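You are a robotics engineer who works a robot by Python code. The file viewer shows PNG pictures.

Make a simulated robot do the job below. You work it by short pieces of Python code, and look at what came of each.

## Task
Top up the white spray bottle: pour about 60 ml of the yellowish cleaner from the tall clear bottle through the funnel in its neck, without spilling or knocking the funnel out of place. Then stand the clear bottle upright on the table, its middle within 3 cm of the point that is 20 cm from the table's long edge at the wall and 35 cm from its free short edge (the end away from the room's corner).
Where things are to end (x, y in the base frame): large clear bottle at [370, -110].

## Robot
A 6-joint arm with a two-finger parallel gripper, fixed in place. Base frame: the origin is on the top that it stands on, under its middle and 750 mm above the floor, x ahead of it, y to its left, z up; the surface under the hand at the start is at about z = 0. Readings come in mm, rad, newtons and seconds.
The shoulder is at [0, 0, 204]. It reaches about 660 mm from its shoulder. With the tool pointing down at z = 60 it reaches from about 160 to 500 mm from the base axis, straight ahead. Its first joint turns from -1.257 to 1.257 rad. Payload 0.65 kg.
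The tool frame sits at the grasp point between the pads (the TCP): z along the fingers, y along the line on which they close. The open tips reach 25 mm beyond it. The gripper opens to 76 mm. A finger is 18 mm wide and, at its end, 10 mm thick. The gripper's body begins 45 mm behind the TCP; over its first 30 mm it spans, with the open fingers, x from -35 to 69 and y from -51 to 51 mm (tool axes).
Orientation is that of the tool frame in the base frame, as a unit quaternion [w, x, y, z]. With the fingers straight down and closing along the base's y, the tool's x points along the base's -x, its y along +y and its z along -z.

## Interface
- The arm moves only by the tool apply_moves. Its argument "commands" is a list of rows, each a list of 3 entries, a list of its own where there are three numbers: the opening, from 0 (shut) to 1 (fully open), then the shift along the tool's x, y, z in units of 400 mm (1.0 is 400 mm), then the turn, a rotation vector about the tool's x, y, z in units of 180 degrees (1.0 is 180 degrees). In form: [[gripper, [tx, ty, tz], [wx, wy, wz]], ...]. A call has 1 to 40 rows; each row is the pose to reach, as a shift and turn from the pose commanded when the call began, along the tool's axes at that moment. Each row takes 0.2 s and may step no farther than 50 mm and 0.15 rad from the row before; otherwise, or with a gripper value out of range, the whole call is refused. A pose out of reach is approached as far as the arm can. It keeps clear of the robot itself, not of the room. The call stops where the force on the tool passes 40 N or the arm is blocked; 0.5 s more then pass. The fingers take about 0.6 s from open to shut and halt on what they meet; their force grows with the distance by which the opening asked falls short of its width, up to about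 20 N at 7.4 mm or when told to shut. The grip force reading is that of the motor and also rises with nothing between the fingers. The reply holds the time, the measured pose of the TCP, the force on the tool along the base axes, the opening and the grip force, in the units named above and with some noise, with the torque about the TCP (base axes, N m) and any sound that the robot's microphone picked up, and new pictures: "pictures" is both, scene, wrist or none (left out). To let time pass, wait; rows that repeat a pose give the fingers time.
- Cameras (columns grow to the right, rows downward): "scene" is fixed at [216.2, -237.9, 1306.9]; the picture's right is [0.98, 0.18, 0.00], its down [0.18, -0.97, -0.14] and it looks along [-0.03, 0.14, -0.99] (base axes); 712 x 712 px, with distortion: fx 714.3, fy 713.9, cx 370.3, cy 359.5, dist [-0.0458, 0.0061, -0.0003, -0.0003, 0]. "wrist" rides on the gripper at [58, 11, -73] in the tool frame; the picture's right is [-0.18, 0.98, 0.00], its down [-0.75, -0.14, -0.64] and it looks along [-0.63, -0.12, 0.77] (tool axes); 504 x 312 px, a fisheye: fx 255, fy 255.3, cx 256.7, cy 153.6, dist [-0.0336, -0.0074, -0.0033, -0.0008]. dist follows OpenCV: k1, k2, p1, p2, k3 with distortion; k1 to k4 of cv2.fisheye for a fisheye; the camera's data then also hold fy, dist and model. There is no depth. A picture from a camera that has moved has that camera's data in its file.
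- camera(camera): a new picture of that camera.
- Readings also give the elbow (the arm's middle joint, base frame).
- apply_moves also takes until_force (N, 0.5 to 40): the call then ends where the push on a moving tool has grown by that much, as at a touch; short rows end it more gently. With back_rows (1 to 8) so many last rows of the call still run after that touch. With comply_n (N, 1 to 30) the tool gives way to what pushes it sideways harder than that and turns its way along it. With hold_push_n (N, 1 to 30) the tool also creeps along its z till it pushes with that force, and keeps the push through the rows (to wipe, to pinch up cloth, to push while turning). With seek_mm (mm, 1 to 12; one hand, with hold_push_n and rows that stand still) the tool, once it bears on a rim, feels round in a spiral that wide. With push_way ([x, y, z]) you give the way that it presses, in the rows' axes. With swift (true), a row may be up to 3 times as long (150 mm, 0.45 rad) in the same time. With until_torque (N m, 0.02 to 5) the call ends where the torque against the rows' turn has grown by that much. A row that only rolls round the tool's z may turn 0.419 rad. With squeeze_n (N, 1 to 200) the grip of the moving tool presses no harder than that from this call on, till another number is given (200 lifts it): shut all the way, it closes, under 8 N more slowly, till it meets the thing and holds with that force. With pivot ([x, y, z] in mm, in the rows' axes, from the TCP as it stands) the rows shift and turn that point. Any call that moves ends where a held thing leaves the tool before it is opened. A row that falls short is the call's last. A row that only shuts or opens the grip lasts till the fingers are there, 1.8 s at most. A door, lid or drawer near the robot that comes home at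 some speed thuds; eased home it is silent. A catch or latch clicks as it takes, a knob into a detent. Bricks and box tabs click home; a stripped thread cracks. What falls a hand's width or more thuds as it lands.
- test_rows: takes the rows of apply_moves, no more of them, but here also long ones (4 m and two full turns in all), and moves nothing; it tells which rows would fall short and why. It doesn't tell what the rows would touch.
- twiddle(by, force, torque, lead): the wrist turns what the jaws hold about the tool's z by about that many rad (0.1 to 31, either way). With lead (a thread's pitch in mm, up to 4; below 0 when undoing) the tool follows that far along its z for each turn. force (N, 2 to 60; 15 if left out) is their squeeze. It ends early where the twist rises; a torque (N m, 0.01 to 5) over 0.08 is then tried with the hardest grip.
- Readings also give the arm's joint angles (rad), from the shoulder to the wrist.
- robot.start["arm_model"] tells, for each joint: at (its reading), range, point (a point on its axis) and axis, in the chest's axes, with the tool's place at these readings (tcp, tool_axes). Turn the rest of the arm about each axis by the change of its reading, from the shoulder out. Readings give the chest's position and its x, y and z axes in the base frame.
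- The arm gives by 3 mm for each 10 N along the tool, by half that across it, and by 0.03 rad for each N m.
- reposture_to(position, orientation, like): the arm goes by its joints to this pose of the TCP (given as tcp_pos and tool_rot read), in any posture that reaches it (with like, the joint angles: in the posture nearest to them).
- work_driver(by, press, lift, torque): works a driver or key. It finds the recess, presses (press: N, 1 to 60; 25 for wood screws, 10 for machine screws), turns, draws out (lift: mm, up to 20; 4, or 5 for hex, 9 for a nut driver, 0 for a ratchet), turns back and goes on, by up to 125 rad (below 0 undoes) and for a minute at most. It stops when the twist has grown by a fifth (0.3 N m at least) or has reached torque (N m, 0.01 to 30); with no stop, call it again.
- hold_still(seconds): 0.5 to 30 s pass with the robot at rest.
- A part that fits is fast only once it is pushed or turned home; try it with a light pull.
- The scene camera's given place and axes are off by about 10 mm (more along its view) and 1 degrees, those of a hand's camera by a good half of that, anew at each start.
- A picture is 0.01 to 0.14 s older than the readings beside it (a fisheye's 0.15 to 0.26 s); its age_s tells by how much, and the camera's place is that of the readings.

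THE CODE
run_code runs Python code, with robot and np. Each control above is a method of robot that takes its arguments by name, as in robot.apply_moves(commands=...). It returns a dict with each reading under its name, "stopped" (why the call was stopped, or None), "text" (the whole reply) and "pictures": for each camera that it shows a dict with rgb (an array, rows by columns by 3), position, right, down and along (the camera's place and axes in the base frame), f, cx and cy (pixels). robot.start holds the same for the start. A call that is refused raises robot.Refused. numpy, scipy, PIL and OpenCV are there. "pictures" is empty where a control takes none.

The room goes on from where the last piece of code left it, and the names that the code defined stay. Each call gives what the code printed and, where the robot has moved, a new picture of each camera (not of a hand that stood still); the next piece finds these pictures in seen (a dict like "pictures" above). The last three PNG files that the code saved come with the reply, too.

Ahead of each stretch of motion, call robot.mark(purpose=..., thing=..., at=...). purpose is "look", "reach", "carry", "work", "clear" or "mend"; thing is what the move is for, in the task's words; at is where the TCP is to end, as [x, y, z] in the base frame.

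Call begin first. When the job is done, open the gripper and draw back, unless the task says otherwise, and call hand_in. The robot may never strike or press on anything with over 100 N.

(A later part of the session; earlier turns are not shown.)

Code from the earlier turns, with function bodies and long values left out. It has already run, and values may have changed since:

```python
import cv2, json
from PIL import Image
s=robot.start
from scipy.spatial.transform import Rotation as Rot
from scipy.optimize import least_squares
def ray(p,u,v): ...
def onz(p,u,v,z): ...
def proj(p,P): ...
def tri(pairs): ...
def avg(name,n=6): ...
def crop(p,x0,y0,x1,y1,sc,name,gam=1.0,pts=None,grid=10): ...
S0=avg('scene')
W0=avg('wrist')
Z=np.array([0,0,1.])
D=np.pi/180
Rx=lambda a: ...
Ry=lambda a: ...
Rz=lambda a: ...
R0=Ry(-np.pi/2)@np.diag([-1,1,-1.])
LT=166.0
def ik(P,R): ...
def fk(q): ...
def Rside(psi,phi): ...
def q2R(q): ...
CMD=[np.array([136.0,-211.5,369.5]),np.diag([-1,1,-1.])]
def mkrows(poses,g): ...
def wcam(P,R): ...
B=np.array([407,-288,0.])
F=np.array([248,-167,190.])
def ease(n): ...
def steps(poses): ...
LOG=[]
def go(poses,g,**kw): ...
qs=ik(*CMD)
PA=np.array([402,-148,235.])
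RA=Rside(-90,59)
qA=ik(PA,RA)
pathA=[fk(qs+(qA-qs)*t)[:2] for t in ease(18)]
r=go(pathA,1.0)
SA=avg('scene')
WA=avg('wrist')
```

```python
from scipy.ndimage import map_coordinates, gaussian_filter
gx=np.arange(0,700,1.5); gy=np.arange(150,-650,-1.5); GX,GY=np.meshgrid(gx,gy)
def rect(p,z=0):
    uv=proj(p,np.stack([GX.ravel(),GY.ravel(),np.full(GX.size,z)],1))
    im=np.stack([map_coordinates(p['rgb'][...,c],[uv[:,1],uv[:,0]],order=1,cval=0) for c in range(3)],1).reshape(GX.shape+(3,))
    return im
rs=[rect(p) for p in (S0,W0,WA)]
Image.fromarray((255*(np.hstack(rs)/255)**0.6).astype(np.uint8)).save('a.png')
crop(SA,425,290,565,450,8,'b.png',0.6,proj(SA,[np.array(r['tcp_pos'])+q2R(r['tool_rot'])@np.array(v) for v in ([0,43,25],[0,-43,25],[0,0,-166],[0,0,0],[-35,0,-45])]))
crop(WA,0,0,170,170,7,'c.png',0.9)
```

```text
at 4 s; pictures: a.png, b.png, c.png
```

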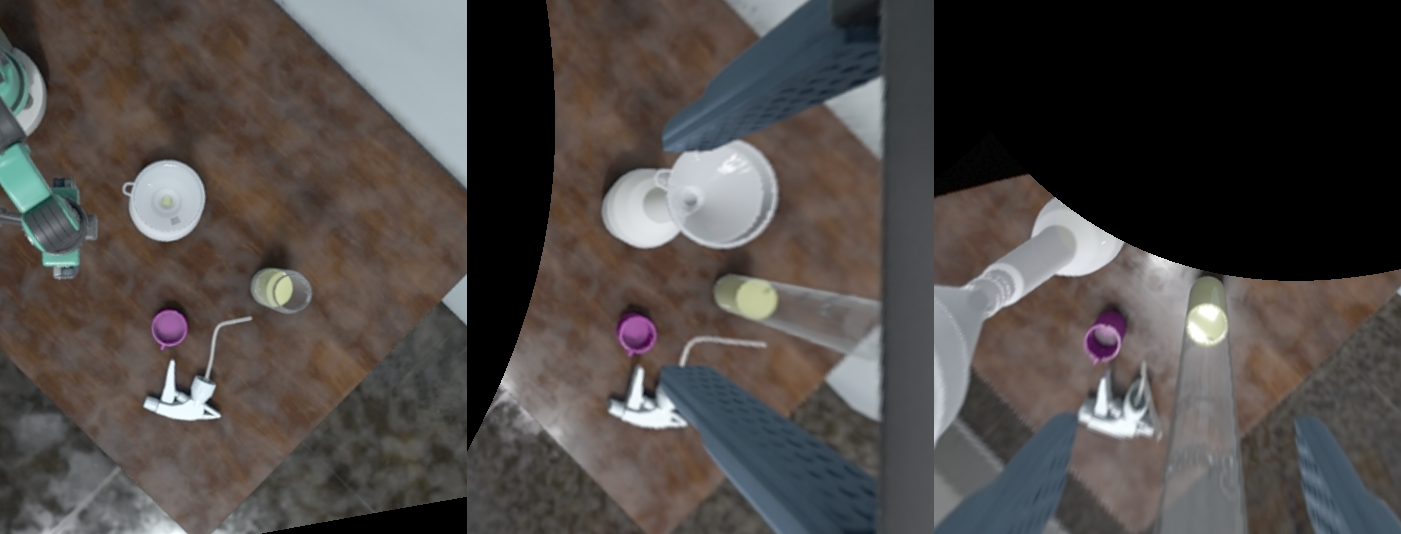

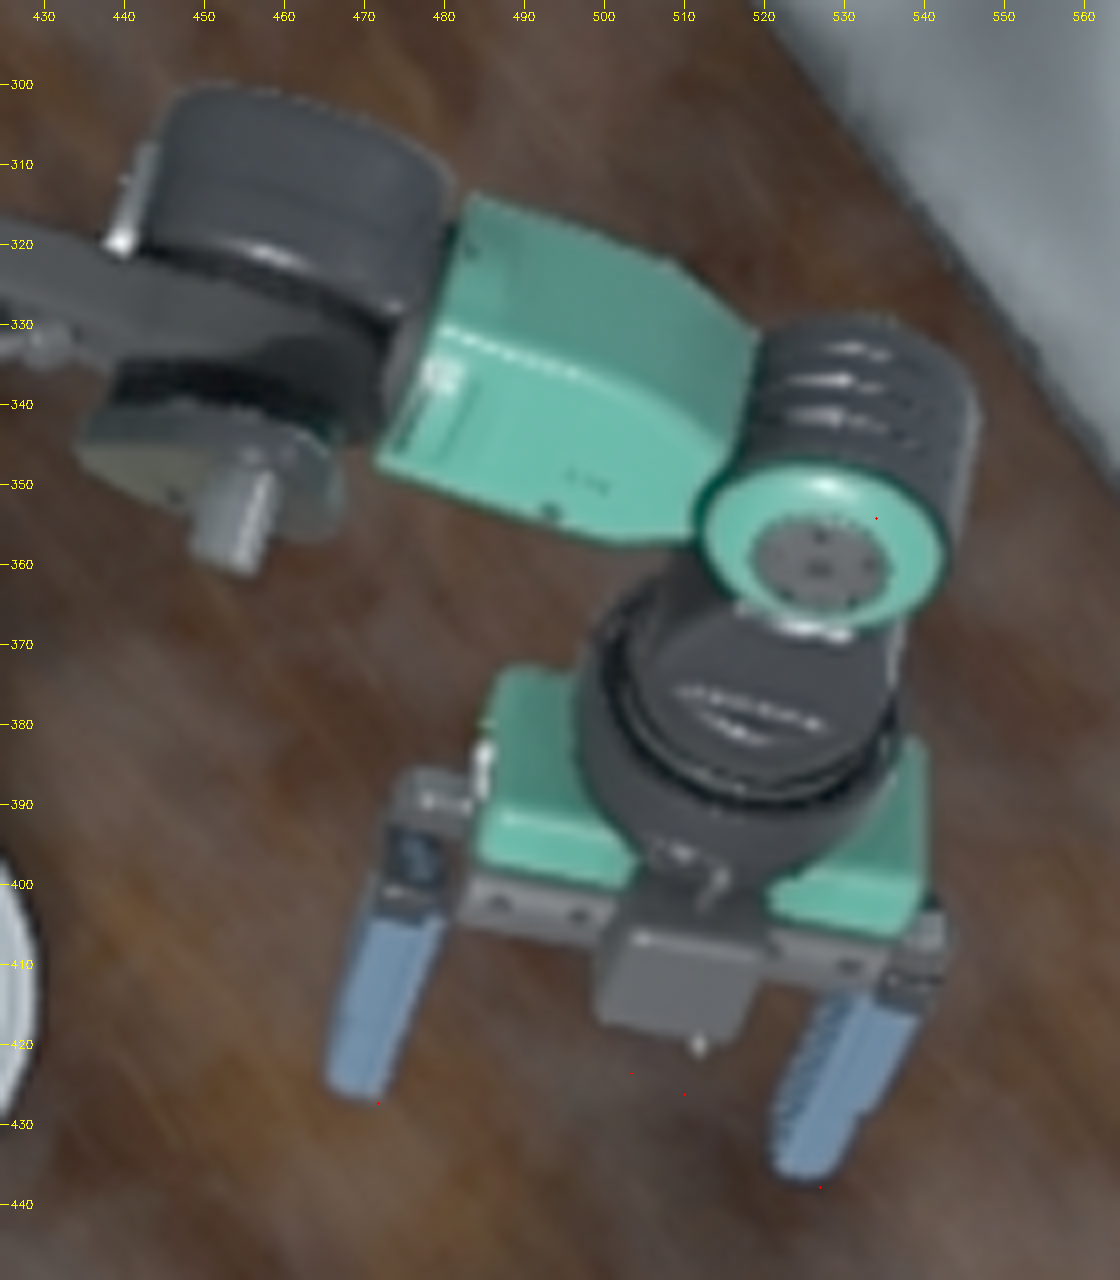

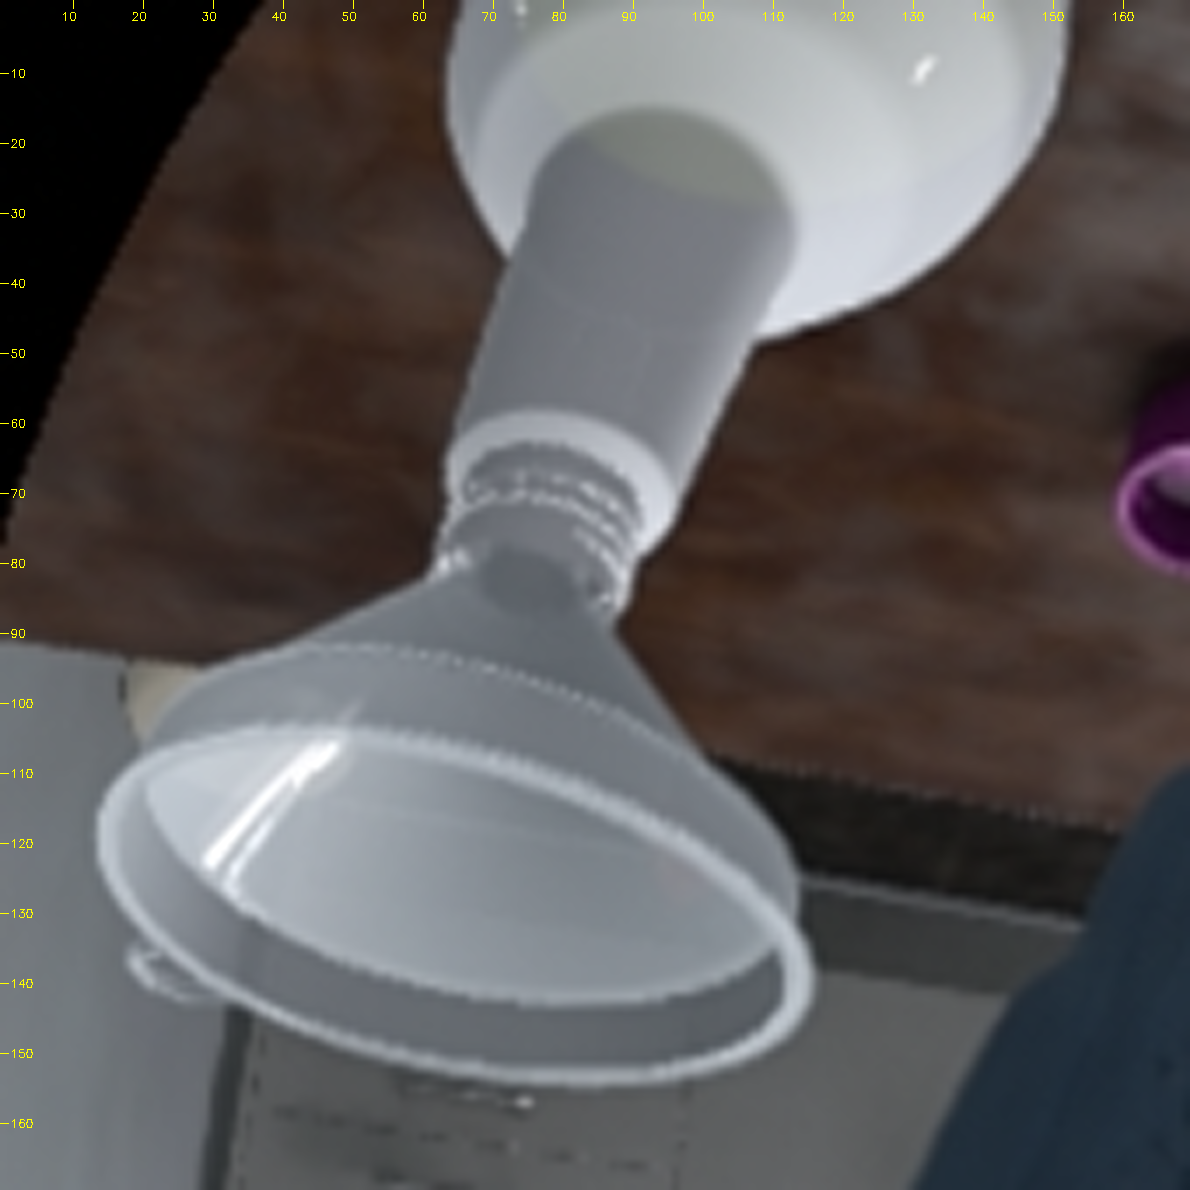

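```python
def feat(im):
    g=np.log(im[...,0]+6)-0.6*np.log(im[...,2]+6)
    return (gaussian_filter(g,1.2)-gaussian_filter(g,8)).astype(np.float32)
def tablemask(im):
    m=(im[...,0]>im[...,2]*1.05+1)&(im[...,0]>im[...,1]+3)&(im[...,0]<140)&(im[...,0]>20)
    return cv2.erode(cv2.morphologyEx(m.astype(np.uint8),cv2.MORPH_CLOSE,np.ones((3,3))),np.ones((9,9)))>0
def matches(pa,pb,h=16,sr=12,thr=0.72):
    ra,rb=rect(pa),rect(pb); fa,fb=feat(ra),feat(rb); ma,mb=tablemask(ra),tablemask(rb); out=[]
    for i in range(h+sr,GX.shape[0]-h-sr,14):
        for j in range(h+sr,GX.shape[1]-h-sr,14):
            if mb[i-h:i+h+1,j-h:j+h+1].mean()<0.98 or ma[i-h:i+h+1,j-h:j+h+1].mean()<0.95: continue
            c=cv2.matchTemplate(fa[i-h-sr:i+h+sr+1,j-h-sr:j+h+sr+1],fb[i-h:i+h+1,j-h:j+h+1],cv2.TM_CCOEFF_NORMED)
            a,b=np.unravel_index(c.argmax(),c.shape)
            if c[a,b]<thr or a in(0,2*sr) or b in(0,2*sr): continue
            da=(c[a-1,b]-c[a+1,b])/2/(c[a-1,b]-2*c[a,b]+c[a+1,b]); db=(c[a,b-1]-c[a,b+1])/2/(c[a,b-1]-2*c[a,b]+c[a,b+1])
            Pb=np.array([gx[j],gy[i],0]); Pa=Pb+np.array([(b+db-sr)*1.5,-(a+da-sr)*1.5,0])
            out.append((proj(pa,Pa)[0],proj(pb,Pb)[0],Pb,Pa-Pb))
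    return out
m0=matches(S0,W0); mA=matches(S0,WA,h=13,thr=0.7)
for m in (m0,mA):
    print(len(m)); 
    for x in m[::max(1,len(m)//12)]: print(x[2],x[3].round(1))
crop(WA,330,70,450,250,7,'a.png',0.6); crop(WA,90,95,210,275,7,'b.png',0.6)
crop(SA,225,270,325,360,9,'c.png',0.7,proj(SA,[[0,0,0],[0,0,10]]))
```

```text
168
[168. 108.   0.] [-2.7  8.1  0. ]
[252.  87.   0.] [-3.2 11.6  0. ]
[336.  66.   0.] [-1.1 15.4  0. ]
[189.   3.   0.] [-1.9  8.   0. ]
[525. -60.   0.] [ 7.5 15.4  0. ]
[ 525. -144.    0.] [ 8.5 14.   0. ]
[ 525. -207.    0.] [10.1 13.1  0. ]
[ 315. -249.    0.] [5.5 7.1 0. ]
[ 315. -270.    0.] [5.7 7.2 0. ]
[ 147. -354.    0.] [3.6 3.1 0. ]
[ 462. -396.    0.] [11.9  6.2  0. ]
[ 294. -522.    0.] [11.9  0.5  0. ]
52
[ 184.5 -307.5    0. ] [-15.9  -0.2   0. ]
[ 562.5 -307.5    0. ] [-4.8 11.4  0. ]
[ 163.5 -328.5    0. ] [-15.6  -1.7   0. ]
[ 541.5 -328.5    0. ] [-4.3 10.5  0. ]
[ 163.5 -349.5    0. ] [-15.8  -3.9   0. ]
[ 520.5 -349.5    0. ] [-3.4  8.9  0. ]
[ 163.5 -370.5    0. ] [-15.2  -5.5   0. ]
[ 520.5 -370.5    0. ] [-3.8  8.9  0. ]
[ 184.5 -391.5    0. ] [-14.7  -5.1   0. ]
[ 142.5 -412.5    0. ] [-15.2  -7.    0. ]
[ 478.5 -412.5    0. ] [-5.1  6.8  0. ]
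[ 478.5 -433.5    0. ] [-4.1  5.9  0. ]
[ 247.5 -559.5    0. ] [-5.4 -8.5  0. ]
at 4 s; pictures: a.png, b.png, c.png
```

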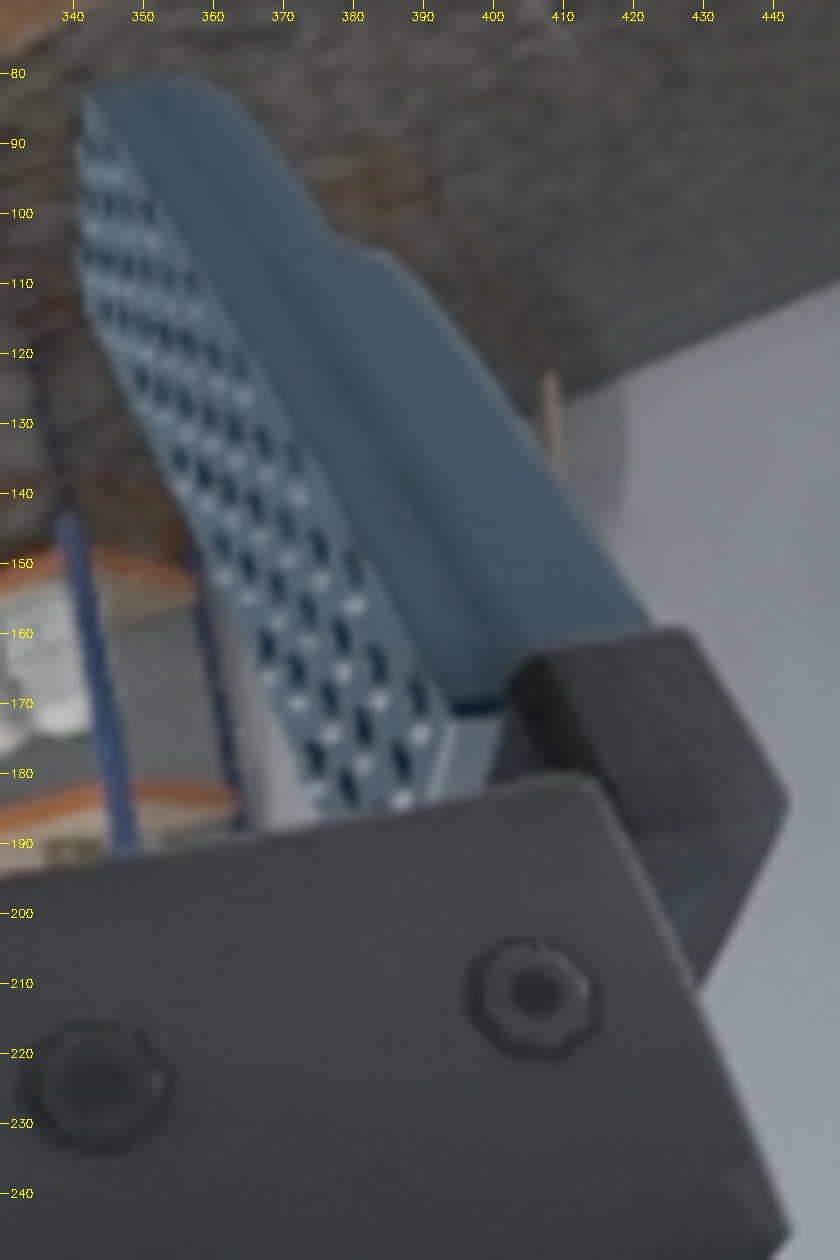

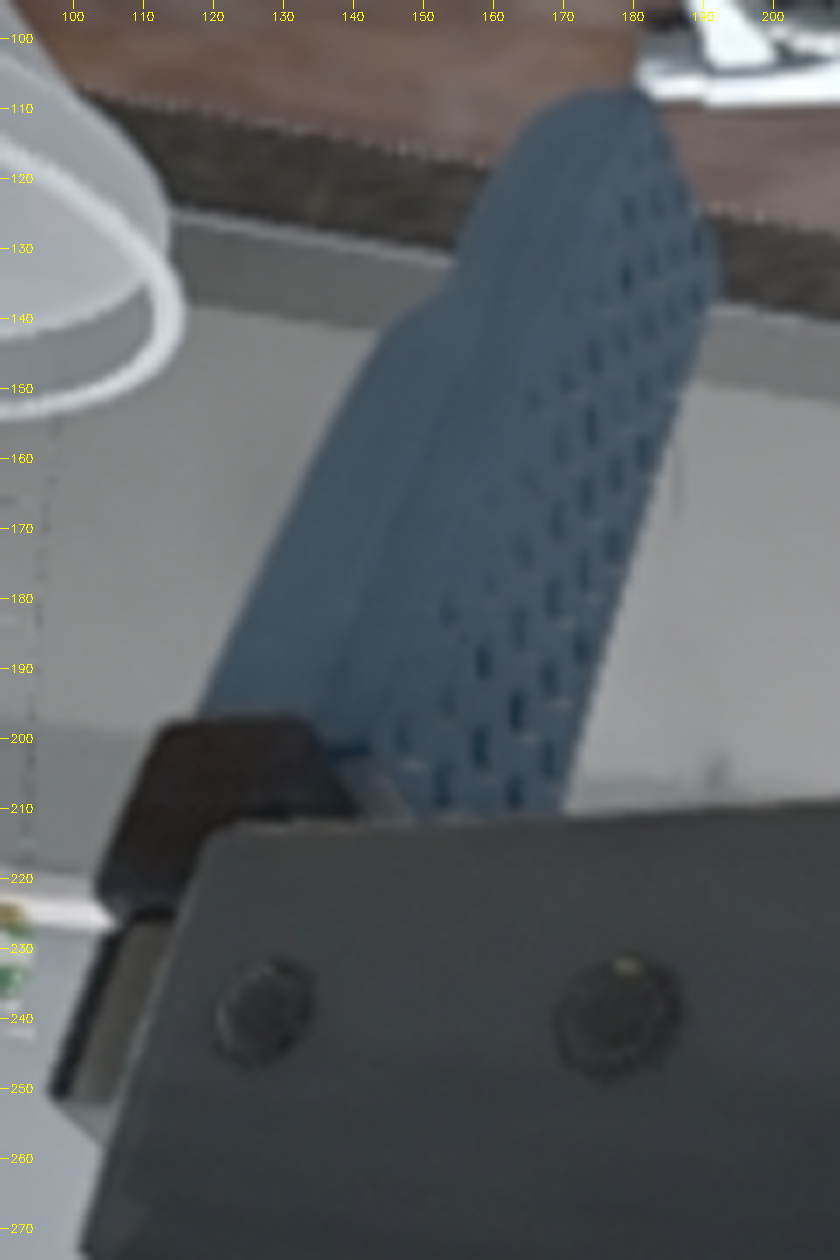

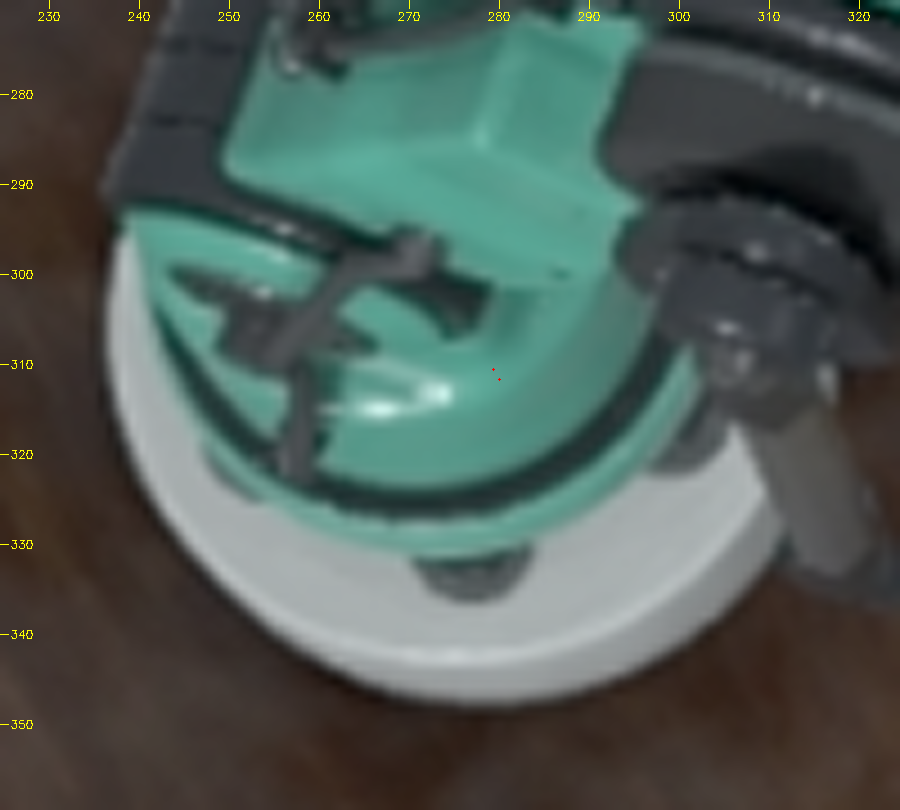

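```python
W0['tool']=(np.array(s['tcp_pos']),q2R(s['tool_rot'])); WA['tool']=(np.array(r['tcp_pos']),q2R(r['tool_rot']))
def mount(p):
    P,R=p['tool']; return R.T@(p['position']-P), R.T@np.stack([p['right'],p['down'],p['along']],1)
print(mount(W0),mount(WA))
mp=(mount(W0)[0]+mount(WA)[0])/2; mR=Rot.from_matrix([mount(W0)[1],mount(WA)[1]]).mean().as_matrix()
def setcam(p,pos,Rc):
    q=dict(p); q['position']=pos; q['right'],q['down'],q['along']=Rc.T; return q
def scam(p,x): return setcam(p,S0['position']+x[:3],Rot.from_rotvec(x[3:6]*D).as_matrix()@np.stack([S0['right'],S0['down'],S0['along']],1))
def wc(p,x,tool=None,e=np.zeros(6)):
    P,R=tool or p['tool']; P=P+e[:3]; R=Rot.from_rotvec(e[3:]*D).as_matrix()@R
    return setcam(p,P+R@(mp+x[:3]),R@Rot.from_rotvec(x[3:6]*D).as_matrix()@mR)
def camrays(p,uv):
    I=setcam(p,np.zeros(3),np.eye(3)); return np.array([ray(I,u,v) for u,v in uv])
def wr_(p,c): return c@np.stack([p['right'],p['down'],p['along']])
def planepts(p,c,z):
    d=wr_(p,c); return p['position']+d*((z-p['position'][2])/d[:,2])[:,None]
def px(pts,x0,y0,sc): return [(x0+u/sc-.5,y0+v/sc-.5) for u,v in pts]
th=np.linspace(0,2*np.pi,721)
def circ(c,rad): return np.stack([c[0]+rad*np.cos(th),c[1]+rad*np.sin(th),c[2]+0*th],1)
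def circres(p,uv,c,rad):
    q=proj(p,circ(c,rad)); out=[]
    for u in uv:
        i=np.argmin(((q[:-1]-u)**2).sum(1)); t=q[i+1]-q[i]; t/=np.linalg.norm(t); d=u-q[i]; out.append(d[0]*t[1]-d[1]*t[0])
    return np.array(out)
fun_S=px([(480,94),(815,430),(700,177),(260,190),(780,270),(780,580),(180,305)],355,375,11)
fun_0=px([(447,565),(655,747),(665,353),(500,428),(520,697),(800,700),(800,378),(880,610)],200,30,6)
fun_A=px([(97,830),(815,985),(580,1086),(330,723),(160,755),(200,985),(750,1055),(600,785),(760,882),(400,1064)],0,0,7)
liq_S=px([(577,410),(555,320),(545,520),(480,582),(400,602),(510,268)],440,470,12)
liq_0=px([(778,680),(965,685),(872,610),(872,760)],120,55,7)
liq_A=px([(178,300),(480,275),(345,185),(310,392),(225,222),(440,350),(440,213),(215,362)],220,0,7)
base_S=px([(480,708),(600,685),(700,632),(770,565)],225,270,9)+px([(692,620),(660,740),(605,785)],180,185,5)
base_L=px([(106,330),(130,470),(200,580),(112,260)],225,270,9)
tube=[(449.0,525.0),(216.9,160.8),(242.3,103.0)]
cm0=(camrays(S0,[m[0] for m in m0]),np.array([m[1] for m in m0])); cmA=(camrays(S0,[m[0] for m in mA]),np.array([m[1] for m in mA]))
fingers=[((342.0,82.5),(181.5,108.0)),((341.3,113.0),(192.5,134.0)),((393.8,171.5),(142.3,202.5))]
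screws=[((406,212),(127.3,239)),((343.3,224.7),(178,239.8))]
def res(x,split=False):
    Sx=scam(S0,x[:6]); w0=wc(W0,x[6:12],e=x[12:18]); wA=wc(WA,x[6:12],e=x[18:24]); I=wc(W0,x[6:12],tool=(np.zeros(3),np.eye(3)))
    f=x[24:28]; lq=x[28:32]; tb=x[32:35]; o={}
    o['m0']=(proj(w0,planepts(Sx,cm0[0],0))-cm0[1]).ravel()/0.8
    o['mA']=(proj(wA,planepts(Sx,cmA[0],0))-cmA[1]).ravel()/0.8
    o['fun']=np.concatenate([circres(p,np.array(u),f[:3],f[3]) for p,u in((Sx,fun_S),(w0,fun_0),(wA,fun_A))])/0.5
    o['liq']=np.concatenate([circres(p,np.array(u),lq[:3],lq[3]) for p,u in((Sx,liq_S),(w0,liq_0),(wA,liq_A))])/0.5
    o['tube']=np.concatenate([proj(p,tb)[0]-u for p,u in zip((Sx,w0,wA),tube)])/0.7
    o['base']=np.concatenate([circres(Sx,np.array(base_S),[0,0,0],x[35]),circres(Sx,np.array(base_L),[0,0,18],x[35])])/0.8
    P,R=WA['tool']; o['tips']=(proj(Sx,[P+R@[0,-43,24],P+R@[0,43,24]])-[(468.8,424.5),(525,434.5)]).ravel()/1.0
    k=36; g=[]
    for a,b in fingers:
        g+=list(proj(I,[x[k],38,x[k+1]])[0]-a)+list(proj(I,[x[k],-38,x[k+1]])[0]-b); k+=2
    o['fing']=np.array(g)/1.0
    o['fp']=np.array([(x[37]-25)/1,(x[39]-25)/1,(x[36]+x[38])/1])
    o['prior']=np.concatenate([x[:3]/[8,8,14],x[3:6]/0.8,x[6:9]/4,x[9:12]/0.6,x[12:15]/0.5,x[15:18]/0.1,x[18:21]/0.5,x[21:24]/0.1])
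    return o if split else np.concatenate(list(o.values()))
x0=np.concatenate([np.zeros(24),[250,-170,190,47],[410,-290,40,27],[365,-325,100],[72],[8,25,-8,25,9,-35]])
sol=least_squares(res,x0,loss='soft_l1',diff_step=None,x_scale=1.0)
X=sol.x; sd=np.sqrt(np.diag(np.linalg.inv(sol.jac.T@sol.jac)))
np.set_printoptions(suppress=True,linewidth=160)
for n,a,b in [('scene',0,6),('wrist',6,12),('e0',12,18),('eA',18,24),('funnel',24,28),('liq',28,32),('tube',32,35),('rest',35,42)]: print(n,X[a:b].round(2),sd[a:b].round(2))
for k,v in res(X,True).items(): print(k,np.sqrt(np.mean(v**2)).round(2), v.round(1) if len(v)<30 else '')
```

```text
(array([ 59.5201937 ,   9.89369903, -71.8403874 ]), array([[-1.81333629e-01, -7.52977268e-01, -6.32537073e-01],
       [ 9.83371168e-01, -1.39168414e-01, -1.16373415e-01],
       [-3.32742336e-04, -6.43245463e-01,  7.65674147e-01]])) (array([ 57.1259041 ,   9.72962972, -74.09625757]), array([[-0.18175363, -0.75448165, -0.63058683],
       [ 0.98336071, -0.14025323, -0.11568763],
       [-0.001212  , -0.64113236,  0.76743713]]))
scene [10.87 -2.05  3.2  -0.27  0.34 -0.5 ] [4.16 4.03 2.55 0.19 0.19 0.15]
wrist [ 1.84 -2.37 -6.24  0.16 -0.51 -0.66] [0.63 0.34 0.83 0.11 0.11 0.17]
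e0 [ 0.09  0.06 -0.3   0.01 -0.02 -0.06] [0.47 0.47 0.57 0.09 0.09 0.11]
eA [-0.12  0.34  0.83  0.01  0.3   0.08] [0.48 0.62 0.77 0.09 0.17 0.11]
funnel [ 251.56 -167.15  198.16   46.88] [0.55 0.58 0.76 0.22]
liq [ 406.51 -289.88   48.22   27.29] [0.77 0.93 0.75 0.26]
tube [ 365.38 -328.15  110.34] [1.1  1.19 1.18]
rest [ 75.55   8.31  24.24  -8.5   24.81   8.4  -33.66] [0.69 0.63 1.   0.63 0.84 0.7  0.9 ]
m0 0.36 
mA 1.03 
fun 0.99 [-0.9  0.8  0.1  0.2 -0.4  0.7 -0.1  0.3 -1.9  0.  -1.9  1.5 -0.5  1.3  0.5  0.4  0.6 -1.  -0.9  1.2 -1.5  0.4 -1.6 -0.7 -1.1]
liq 0.66 [-0.4 -0.6 -0.3 -0.5 -0.  -0.1 -0.2 -0.4 -1.2 -1.3  0.2  1.3 -0.1 -0.2  0.2  1.   0.8  0.4]
tube 0.5 [-0.8 -0.1  0.4 -0.3  0.8  0.2]
base 0.57 [ 0.   0.3  0.2  0.   0.8 -1.6 -0.3  0.1  0.1  0.2 -0.4]
tips 2.4 [ 0.6 -3.4 -0.2 -3.4]
fing 0.5 [-0.1  0.5  0.4 -1.2  0.1  0.   0.1 -0.2 -0.1  0.7 -0.2 -0.7]
fp 0.47 [-0.8 -0.2 -0.2]
prior 0.94 [ 1.4 -0.3  0.2 -0.3  0.4 -0.6  0.5 -0.6 -1.6  0.3 -0.9 -1.1  0.2  0.1 -0.6  0.1 -0.2 -0.6 -0.2  0.7  1.7  0.1  3.   0.8]
at 4 s; pictures: none, as the robot has not moved
```

```python
for i in range(4):
    p=robot.camera(camera='wrist')['pictures']['wrist']; print(p['position'],p['along'])
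import inspect
_res=res
def res(x,split=False):
    o=_res(x,True); P,R=WA['tool']
    o['tips']=(proj(scam(S0,x[:6]),[P+R@[-8.4,-43,24.5],P+R@[-8.4,43,24.5]])-[(469,426.5),(525,436.5)]).ravel()/1.0
    o['prior'][12:]*=0.5
    return o if split else np.concatenate(list(o.values()))
sol=least_squares(res,X,loss='soft_l1'); X=sol.x; sd=np.sqrt(np.diag(np.linalg.inv(sol.jac.T@sol.jac)))
for n,a,b in [('scene',0,6),('wrist',6,12),('e0',12,18),('eA',18,24),('funnel',24,28),('liq',28,32),('tube',32,35),('rest',35,42)]: print(n,X[a:b].round(2),sd[a:b].round(2))
for k,v in res(X,True).items(): print(k,np.sqrt(np.mean(v**2)).round(2))
SC=scam(S0,X[:6]); WAc=wc(WA,X[6:12],e=X[18:24]); B=np.array([X[28],X[29],0]); F=X[24:27].copy()
WA2=avg('wrist',16); WAc['rgb']=WA2['rgb']
def sideview(p,c,zr,name,sc=6,w=45,gam=0.8,lo=0,hi=255):
    d=c[:2]-p['position'][:2]; d=np.append(d/np.linalg.norm(d),0); t=np.cross(d,Z)
    a=np.arange(-w,w,1/sc); z=np.arange(zr[1],zr[0],-1/sc); A,ZZ=np.meshgrid(a,z)
    uv=proj(p,np.array([c[0],c[1],0])+A.ravel()[:,None]*t+ZZ.ravel()[:,None]*Z)
    im=np.stack([map_coordinates(p['rgb'][...,k],[uv[:,1],uv[:,0]],order=3) for k in range(3)],1).reshape(A.shape+(3,))
    im=(255*np.clip((im-lo)/(hi-lo),0,1)**gam).astype(np.uint8).copy()
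    for zz in range((zr[0]//10+1)*10,zr[1],10):
        Y=int((zr[1]-zz)*sc); cv2.line(im,(0,Y),(12,Y),(255,255,0),1); cv2.putText(im,str(zz),(14,Y+4),0,0.4,(255,255,0),1)
    for aa in range(-40,41,10):
        Xp=int((aa+w)*sc); cv2.line(im,(Xp,0),(Xp,12),(255,255,0),1); cv2.putText(im,str(aa),(Xp-8,24),0,0.4,(255,255,0),1)
    Image.fromarray(im).save(name)
sideview(WAc,B,(-25,240),'a.png',5,lo=30,hi=190,gam=1)
sideview(WAc,B,(150,235),'b.png',12,lo=60,hi=150,gam=1)
crop(SC,440,470,520,545,12,'c.png',0.7,np.vstack([proj(SC,circ(B+Z*218,24.5))[::10],proj(SC,circ(B+Z*170,28.5))[::10],proj(SC,circ(B,28.5))[::10]]))
```

```text
[413.  -61.3 267.1] [-0.1196 -0.9364 -0.3299]
[413.  -61.3 267.1] [-0.1196 -0.9364 -0.3299]
[413.  -61.3 267.1] [-0.1196 -0.9364 -0.3299]
[413.  -61.3 267.1] [-0.1196 -0.9364 -0.3299]
scene [ 7.82 -3.69  2.62 -0.18  0.21 -0.51] [4.69 4.23 3.06 0.2  0.22 0.17]
wrist [ 1.81 -2.42 -6.04  0.09 -0.46 -0.61] [0.69 0.43 0.9  0.17 0.18 0.22]
e0 [ 0.03  0.18 -0.33 -0.03 -0.11 -0.03] [0.78 0.79 0.89 0.16 0.18 0.16]
eA [-0.59  0.68  1.77  0.06  0.35  0.15] [0.88 1.   1.15 0.18 0.2  0.18]
funnel [ 251.09 -167.06  198.69   46.81] [0.67 0.73 0.95 0.24]
liq [ 406.29 -289.61   48.37   27.31] [1.   1.17 0.78 0.27]
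tube [ 365.09 -327.91  110.55] [1.25 1.34 1.22]
rest [ 75.38   8.35  24.43  -8.4   24.99   8.42 -33.4 ] [0.72 0.62 0.95 0.63 0.84 0.73 0.95]
m0 0.36
mA 1.02
fun 0.97
liq 0.65
tube 0.46
base 0.58
tips 0.48
fing 0.4
fp 0.33
prior 0.77
at 4 s; pictures: a.png, b.png, c.png
```

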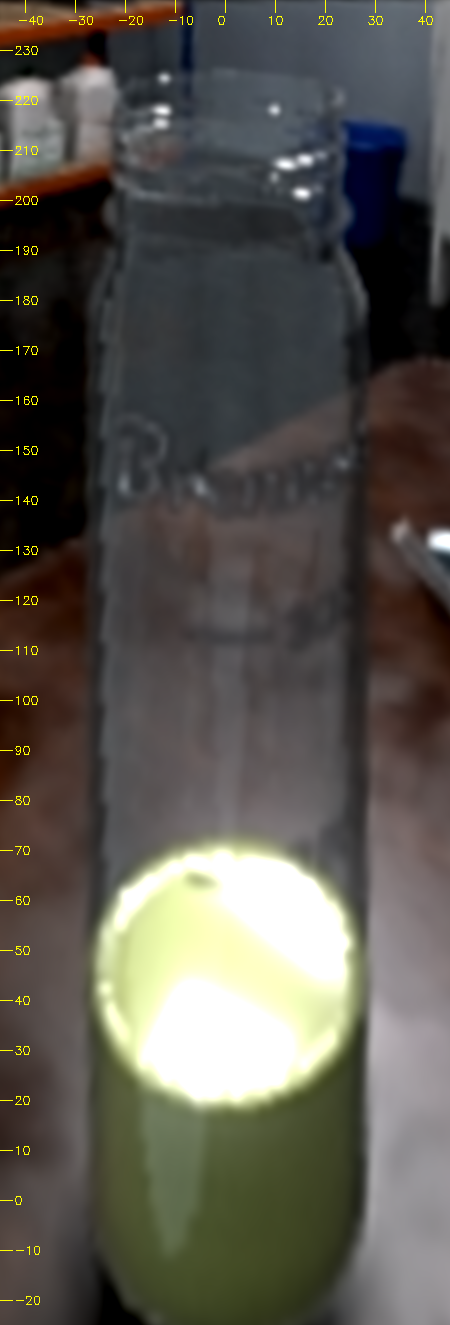

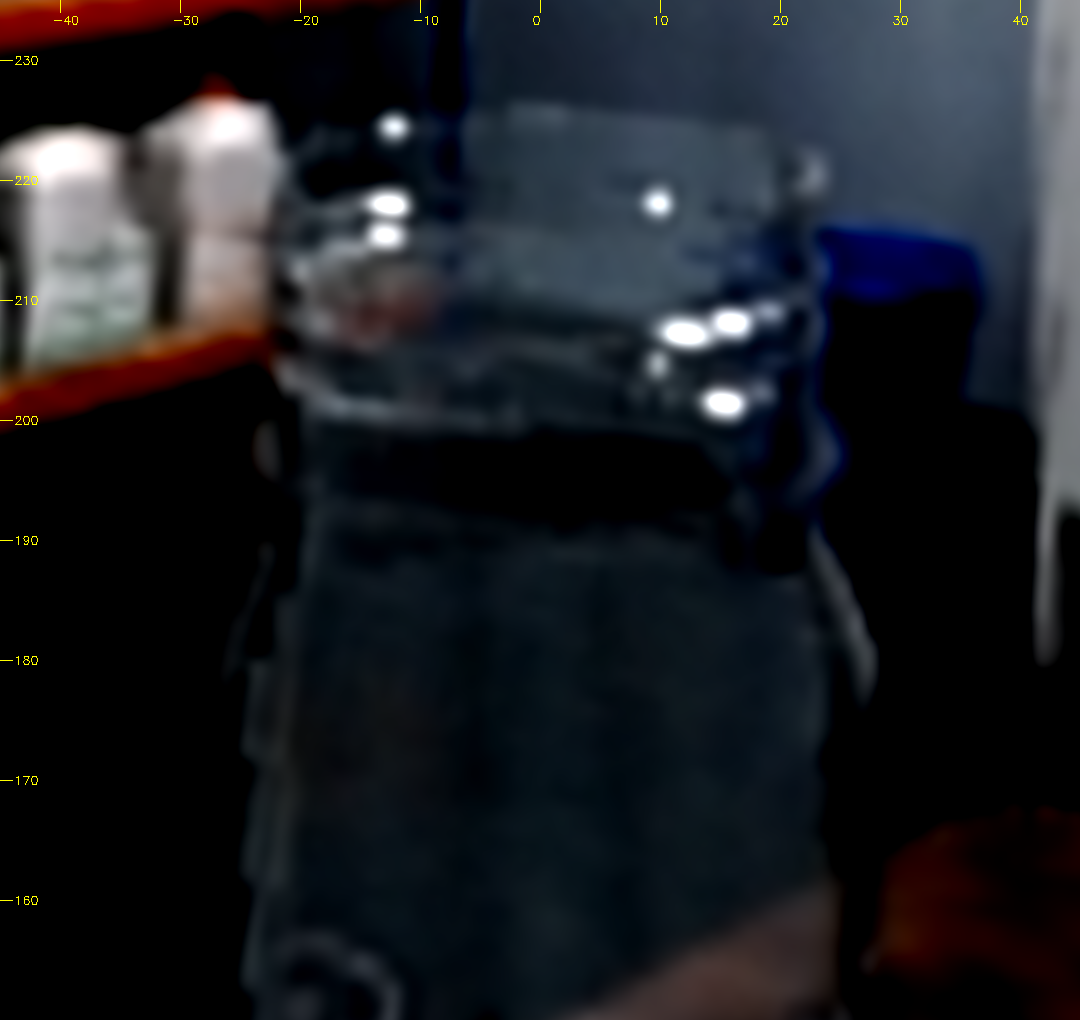

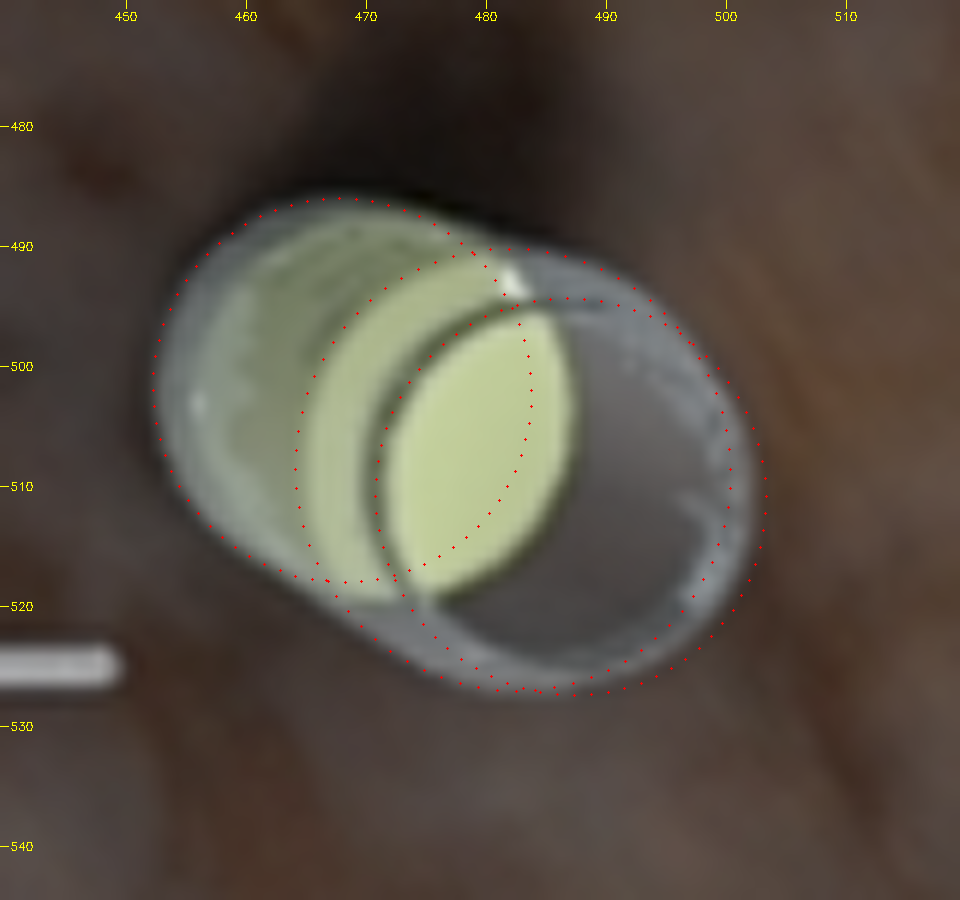

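```python
SAc=scam(SA,X[:6]); qm=np.array(r['joint angles']); qm[3]-=qm[1]; _,_,el,j,w=fk(qm)
a=-qm[0]; e=np.array([np.cos(a),np.sin(a),0]); l=np.array([-np.sin(a),np.cos(a),0])
pts=[el+t*(j-el)+k*l for t in np.linspace(0,1,21) for k in(0,-30)]+[el-55*l-Z*z for z in range(0,201,10)]
crop(SAc,230,215,480,375,6,'a.png',0.55,proj(SAc,pts),20)
```

```text
at 4 s; pictures: a.png
```

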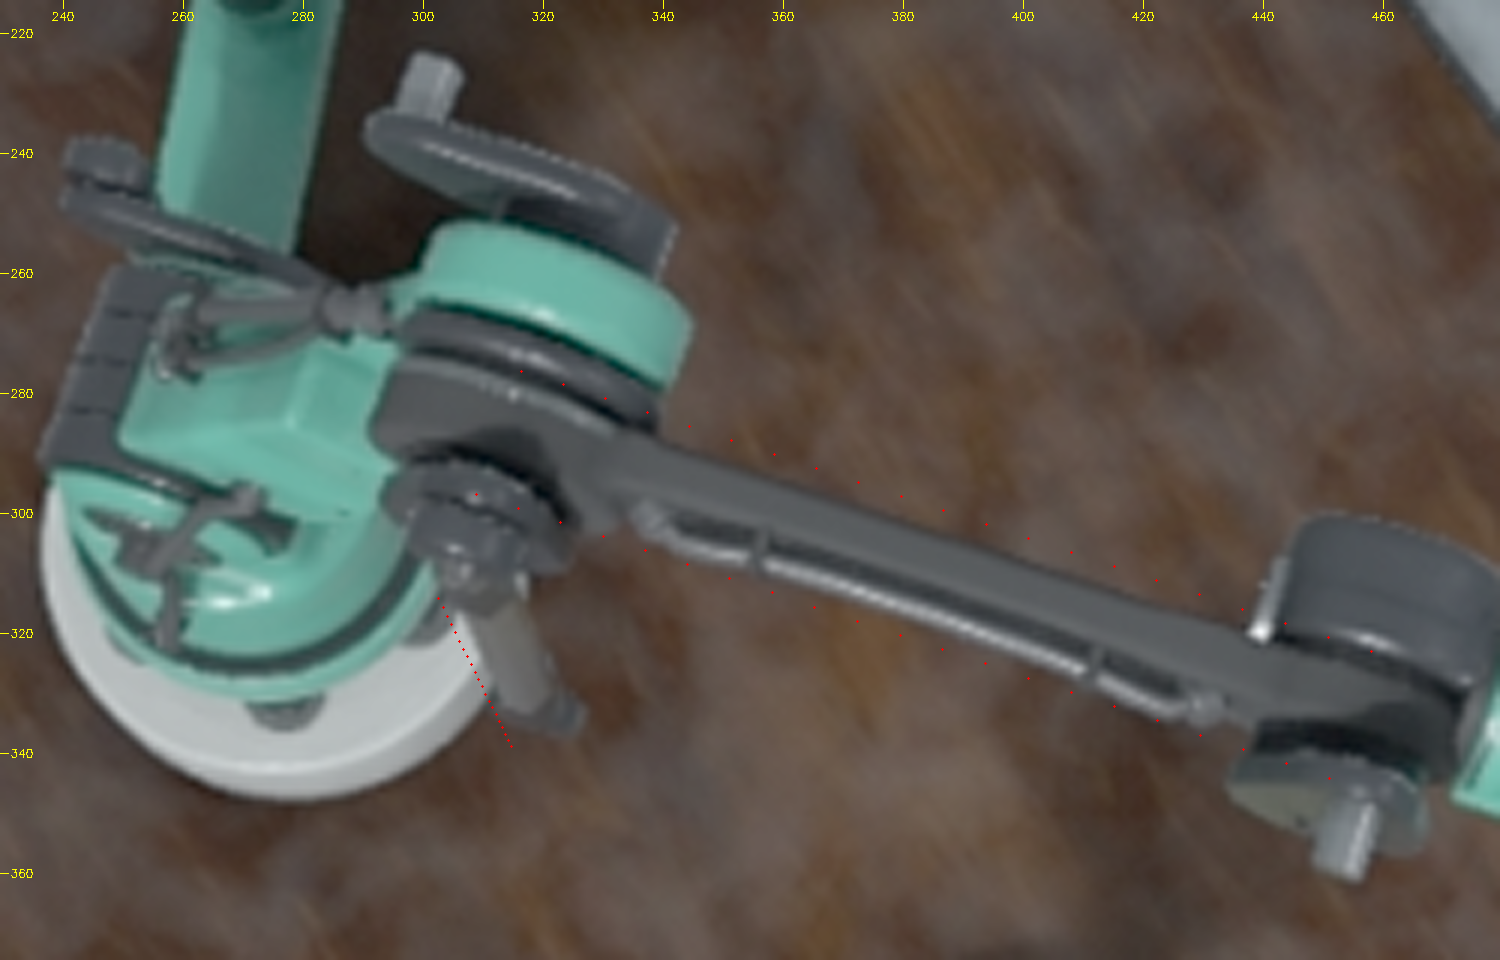

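```python
PHI=17; PSI=-100; ZG=130.; DZ=5.
RG=Rside(PSI,PHI); PG=B+Z*ZG-DZ*RG[:,2]
def sstep(t): t=np.clip(t,0,1); return t*t*(3-2*t)
def bez(ps,t):
    ps=[np.array(p,float) for p in ps]
    while len(ps)>1: ps=[a+(b-a)*t for a,b in zip(ps[:-1],ps[1:])]
    return ps[0]
pathG=[]
for t in ease(14):
    k=np.clip(t/0.72,0,1); k=1-(1-k)**1.6
    pathG.append((bez([PA,PA+[12,-15,-50],PG-85*RG[:,2],PG],t),Rside(-90+(PSI+90)*k,59+(PHI-59)*k)))
print(steps(pathG))
def armclear(P,R):
    q=ik(P,R); _,_,el,j,w=fk(q); a=-q[0]; l=np.array([-np.sin(a),np.cos(a),0])
    def dist(p): # to spray bottle + funnel
        rr=np.hypot(*(p-F)[:2]); d1=np.hypot(max(rr-48,0),max(p[2]-199,0)); d2=np.hypot(max(rr-56,0),max(p[2]-75,0)); return min(d1,d2)
    fa=min(dist(el+t*(j-el)-20*l) for t in np.linspace(0,1,21))-14
    rod=min(dist(el-55*l-Z*z) for z in range(0,180,10))-22
    pin=min(dist(j-55*l+Z*z) for z in(-20,0,35))-15
    wr=min(dist(j+t*(w-j)) for t in np.linspace(-.3,1,8))-32
    hand=min(dist(P+R@[x,y,z]) for x in(-35,0,70) for y in(-52,0,52) for z in(-45,-75,-110))
    fing=min(dist(P+R@[x,y,z]) for x in(-9,9) for y in(-50,50) for z in(25,0,-40))
    return np.round([fa,rod,pin,wr,hand,fing])
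for P,R in pathG: print(P.round(),(R.T@(B+Z*P[2]-P)).round(1),ik(P,R).round(2),armclear(P,R))
t_=robot.test_rows(commands=mkrows(pathG,1.0)); print(t_['text'])
```

```text
(np.float64(17.1), 0.108)
[ 403. -150.  230.] [-115.5    4.9   78.8] [ 0.14  0.57  0.    1.02 -0.6   1.5   1.47] [166. 110. 137. 155.  92.  55.]
[ 405. -153.  222.] [-106.7    5.7   85.8] [ 0.12  0.59  0.    1.07 -0.68  1.52  1.5 ] [156. 107. 125. 145.  87.  56.]
[ 407. -157.  214.] [-95.2   6.5  92.6] [ 0.1   0.63  0.    1.1  -0.77  1.54  1.54] [143. 102. 110. 132.  82.  57.]
[ 409. -163.  204.] [-81.4   7.1  97.4] [ 0.08  0.69  0.    1.13 -0.87  1.57  1.57] [129.  94.  94. 118.  77.  59.]
[ 411. -170.  194.] [-66.4   7.4  99. ] [ 0.08  0.76  0.    1.14 -0.98  1.59  1.59] [114.  86.  78. 103.  74.  62.]
[ 413. -180.  184.] [-51.7   7.2  96.4] [ 0.08  0.84  0.    1.13 -1.08  1.61  1.59] [99. 77. 64. 89. 72. 64.]
[ 414. -192.  174.] [-38.6   6.4  89.7] [ 0.09  0.92  0.    1.1  -1.16  1.62  1.59] [85. 68. 54. 77. 72. 67.]
[ 415. -206.  165.] [-28.1   5.2  79.3] [ 0.12  0.99  0.    1.07 -1.23  1.62  1.59] [71. 61. 48. 66. 71. 70.]
[ 415. -221.  156.] [-20.6   3.7  66.2] [ 0.15  1.04  0.    1.05 -1.27  1.6   1.58] [58. 54. 42. 57. 71. 73.]
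[ 414. -236.  149.] [-15.8   2.1  51.6] [ 0.18  1.08  0.    1.03 -1.27  1.57  1.57] [47. 50. 33. 47. 69. 74.]
[ 412. -251.  143.] [-11.4   0.9  37.2] [ 0.21  1.1   0.    1.01 -1.27  1.53  1.56] [36. 46. 26. 37. 67. 76.]
[ 410. -265.  138.] [-7.3  0.3 23.9] [ 0.24  1.12  0.    0.99 -1.27  1.51  1.55] [26. 44. 19. 28. 67. 79.]
[ 409. -276.  134.] [-3.9  0.1 12.8] [ 0.27  1.14  0.    0.98 -1.27  1.48  1.54] [18. 42. 14. 21. 67. 82.]
[ 407. -285.  131.] [-1.4  0.   4.6] [ 0.29  1.16  0.    0.97 -1.27  1.46  1.54] [12. 41. 10. 16. 67. 85.]
every row is in reach
at 4 s; pictures: scene, wrist
```

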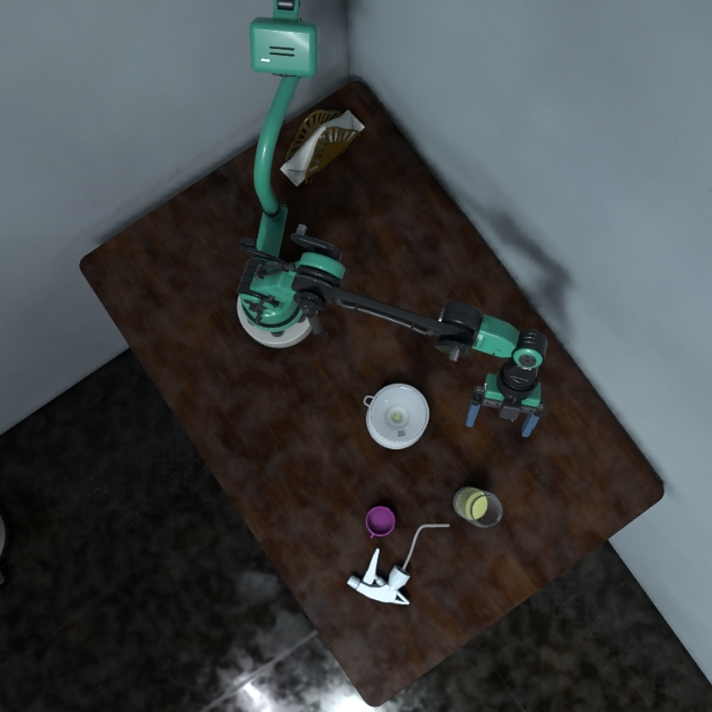

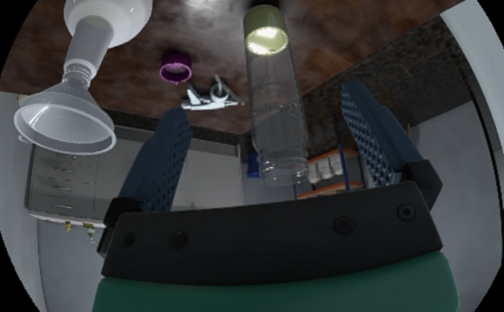

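```python
PSI=-105; RG=Rside(PSI,PHI); PG=B+Z*ZG-DZ*RG[:,2]; PP=PG-55*RG[:,2]
pathP=[]
for t in ease(10):
    pathP.append((bez([PA,PA+[12,-12,-42],PP-35*RG[:,2],PP],t),Rside(-90+(PSI+90)*t,59+(PHI-59)*t)))
print(steps(pathP),armclear(*pathP[-1]),armclear(PG,RG),ik(PG,RG).round(2))
t_=robot.test_rows(commands=mkrows(pathP+[(PG,RG)],1.0)); print(t_['text'])
if 'every row' in t_['text']:
    r=go(pathP,1.0)
    WP=avg('wrist',10); WP['tool']=(np.array(r['tcp_pos']),q2R(r['tool_rot'])); print(mount(WP)[0])
    WPc=wc(WP,X[6:12]); SP=scam(avg('scene'),X[:6])
    crop(WPc,0,0,504,312,3,'a.png',0.8,np.vstack([proj(WPc,circ(B+Z*z,28))[::8] for z in (48,90,130,178,221)]+[proj(WPc,circ(F,46.8))[::8]]),20)
    crop(SP,330,290,560,540,5,'b.png',0.6,None,20)
```

```text
(np.float64(18.2), 0.103) [49. 42. 51. 57. 82. 84.] [13. 33. 24. 22. 74. 88.] [ 0.29  1.24  0.    0.8  -1.27  1.55  1.56]
every row is in reach
t 6.5 stop None P [ 421.  -233.9  146.3] dP [-0.1  0.3 -1.2] dR [-0.07  0.02  0.13] F [-0.9, 0.7, -0.5] M [0.02, 0.0, -0.04] gap 76.1 0.0 q [0.173, 1.197, 0.0, 1.998, -1.276, 1.653, 1.595]
[ 58.20447811  11.34697977 -72.05959185]
at 6 s; pictures: scene, wrist, a.png, b.png
```

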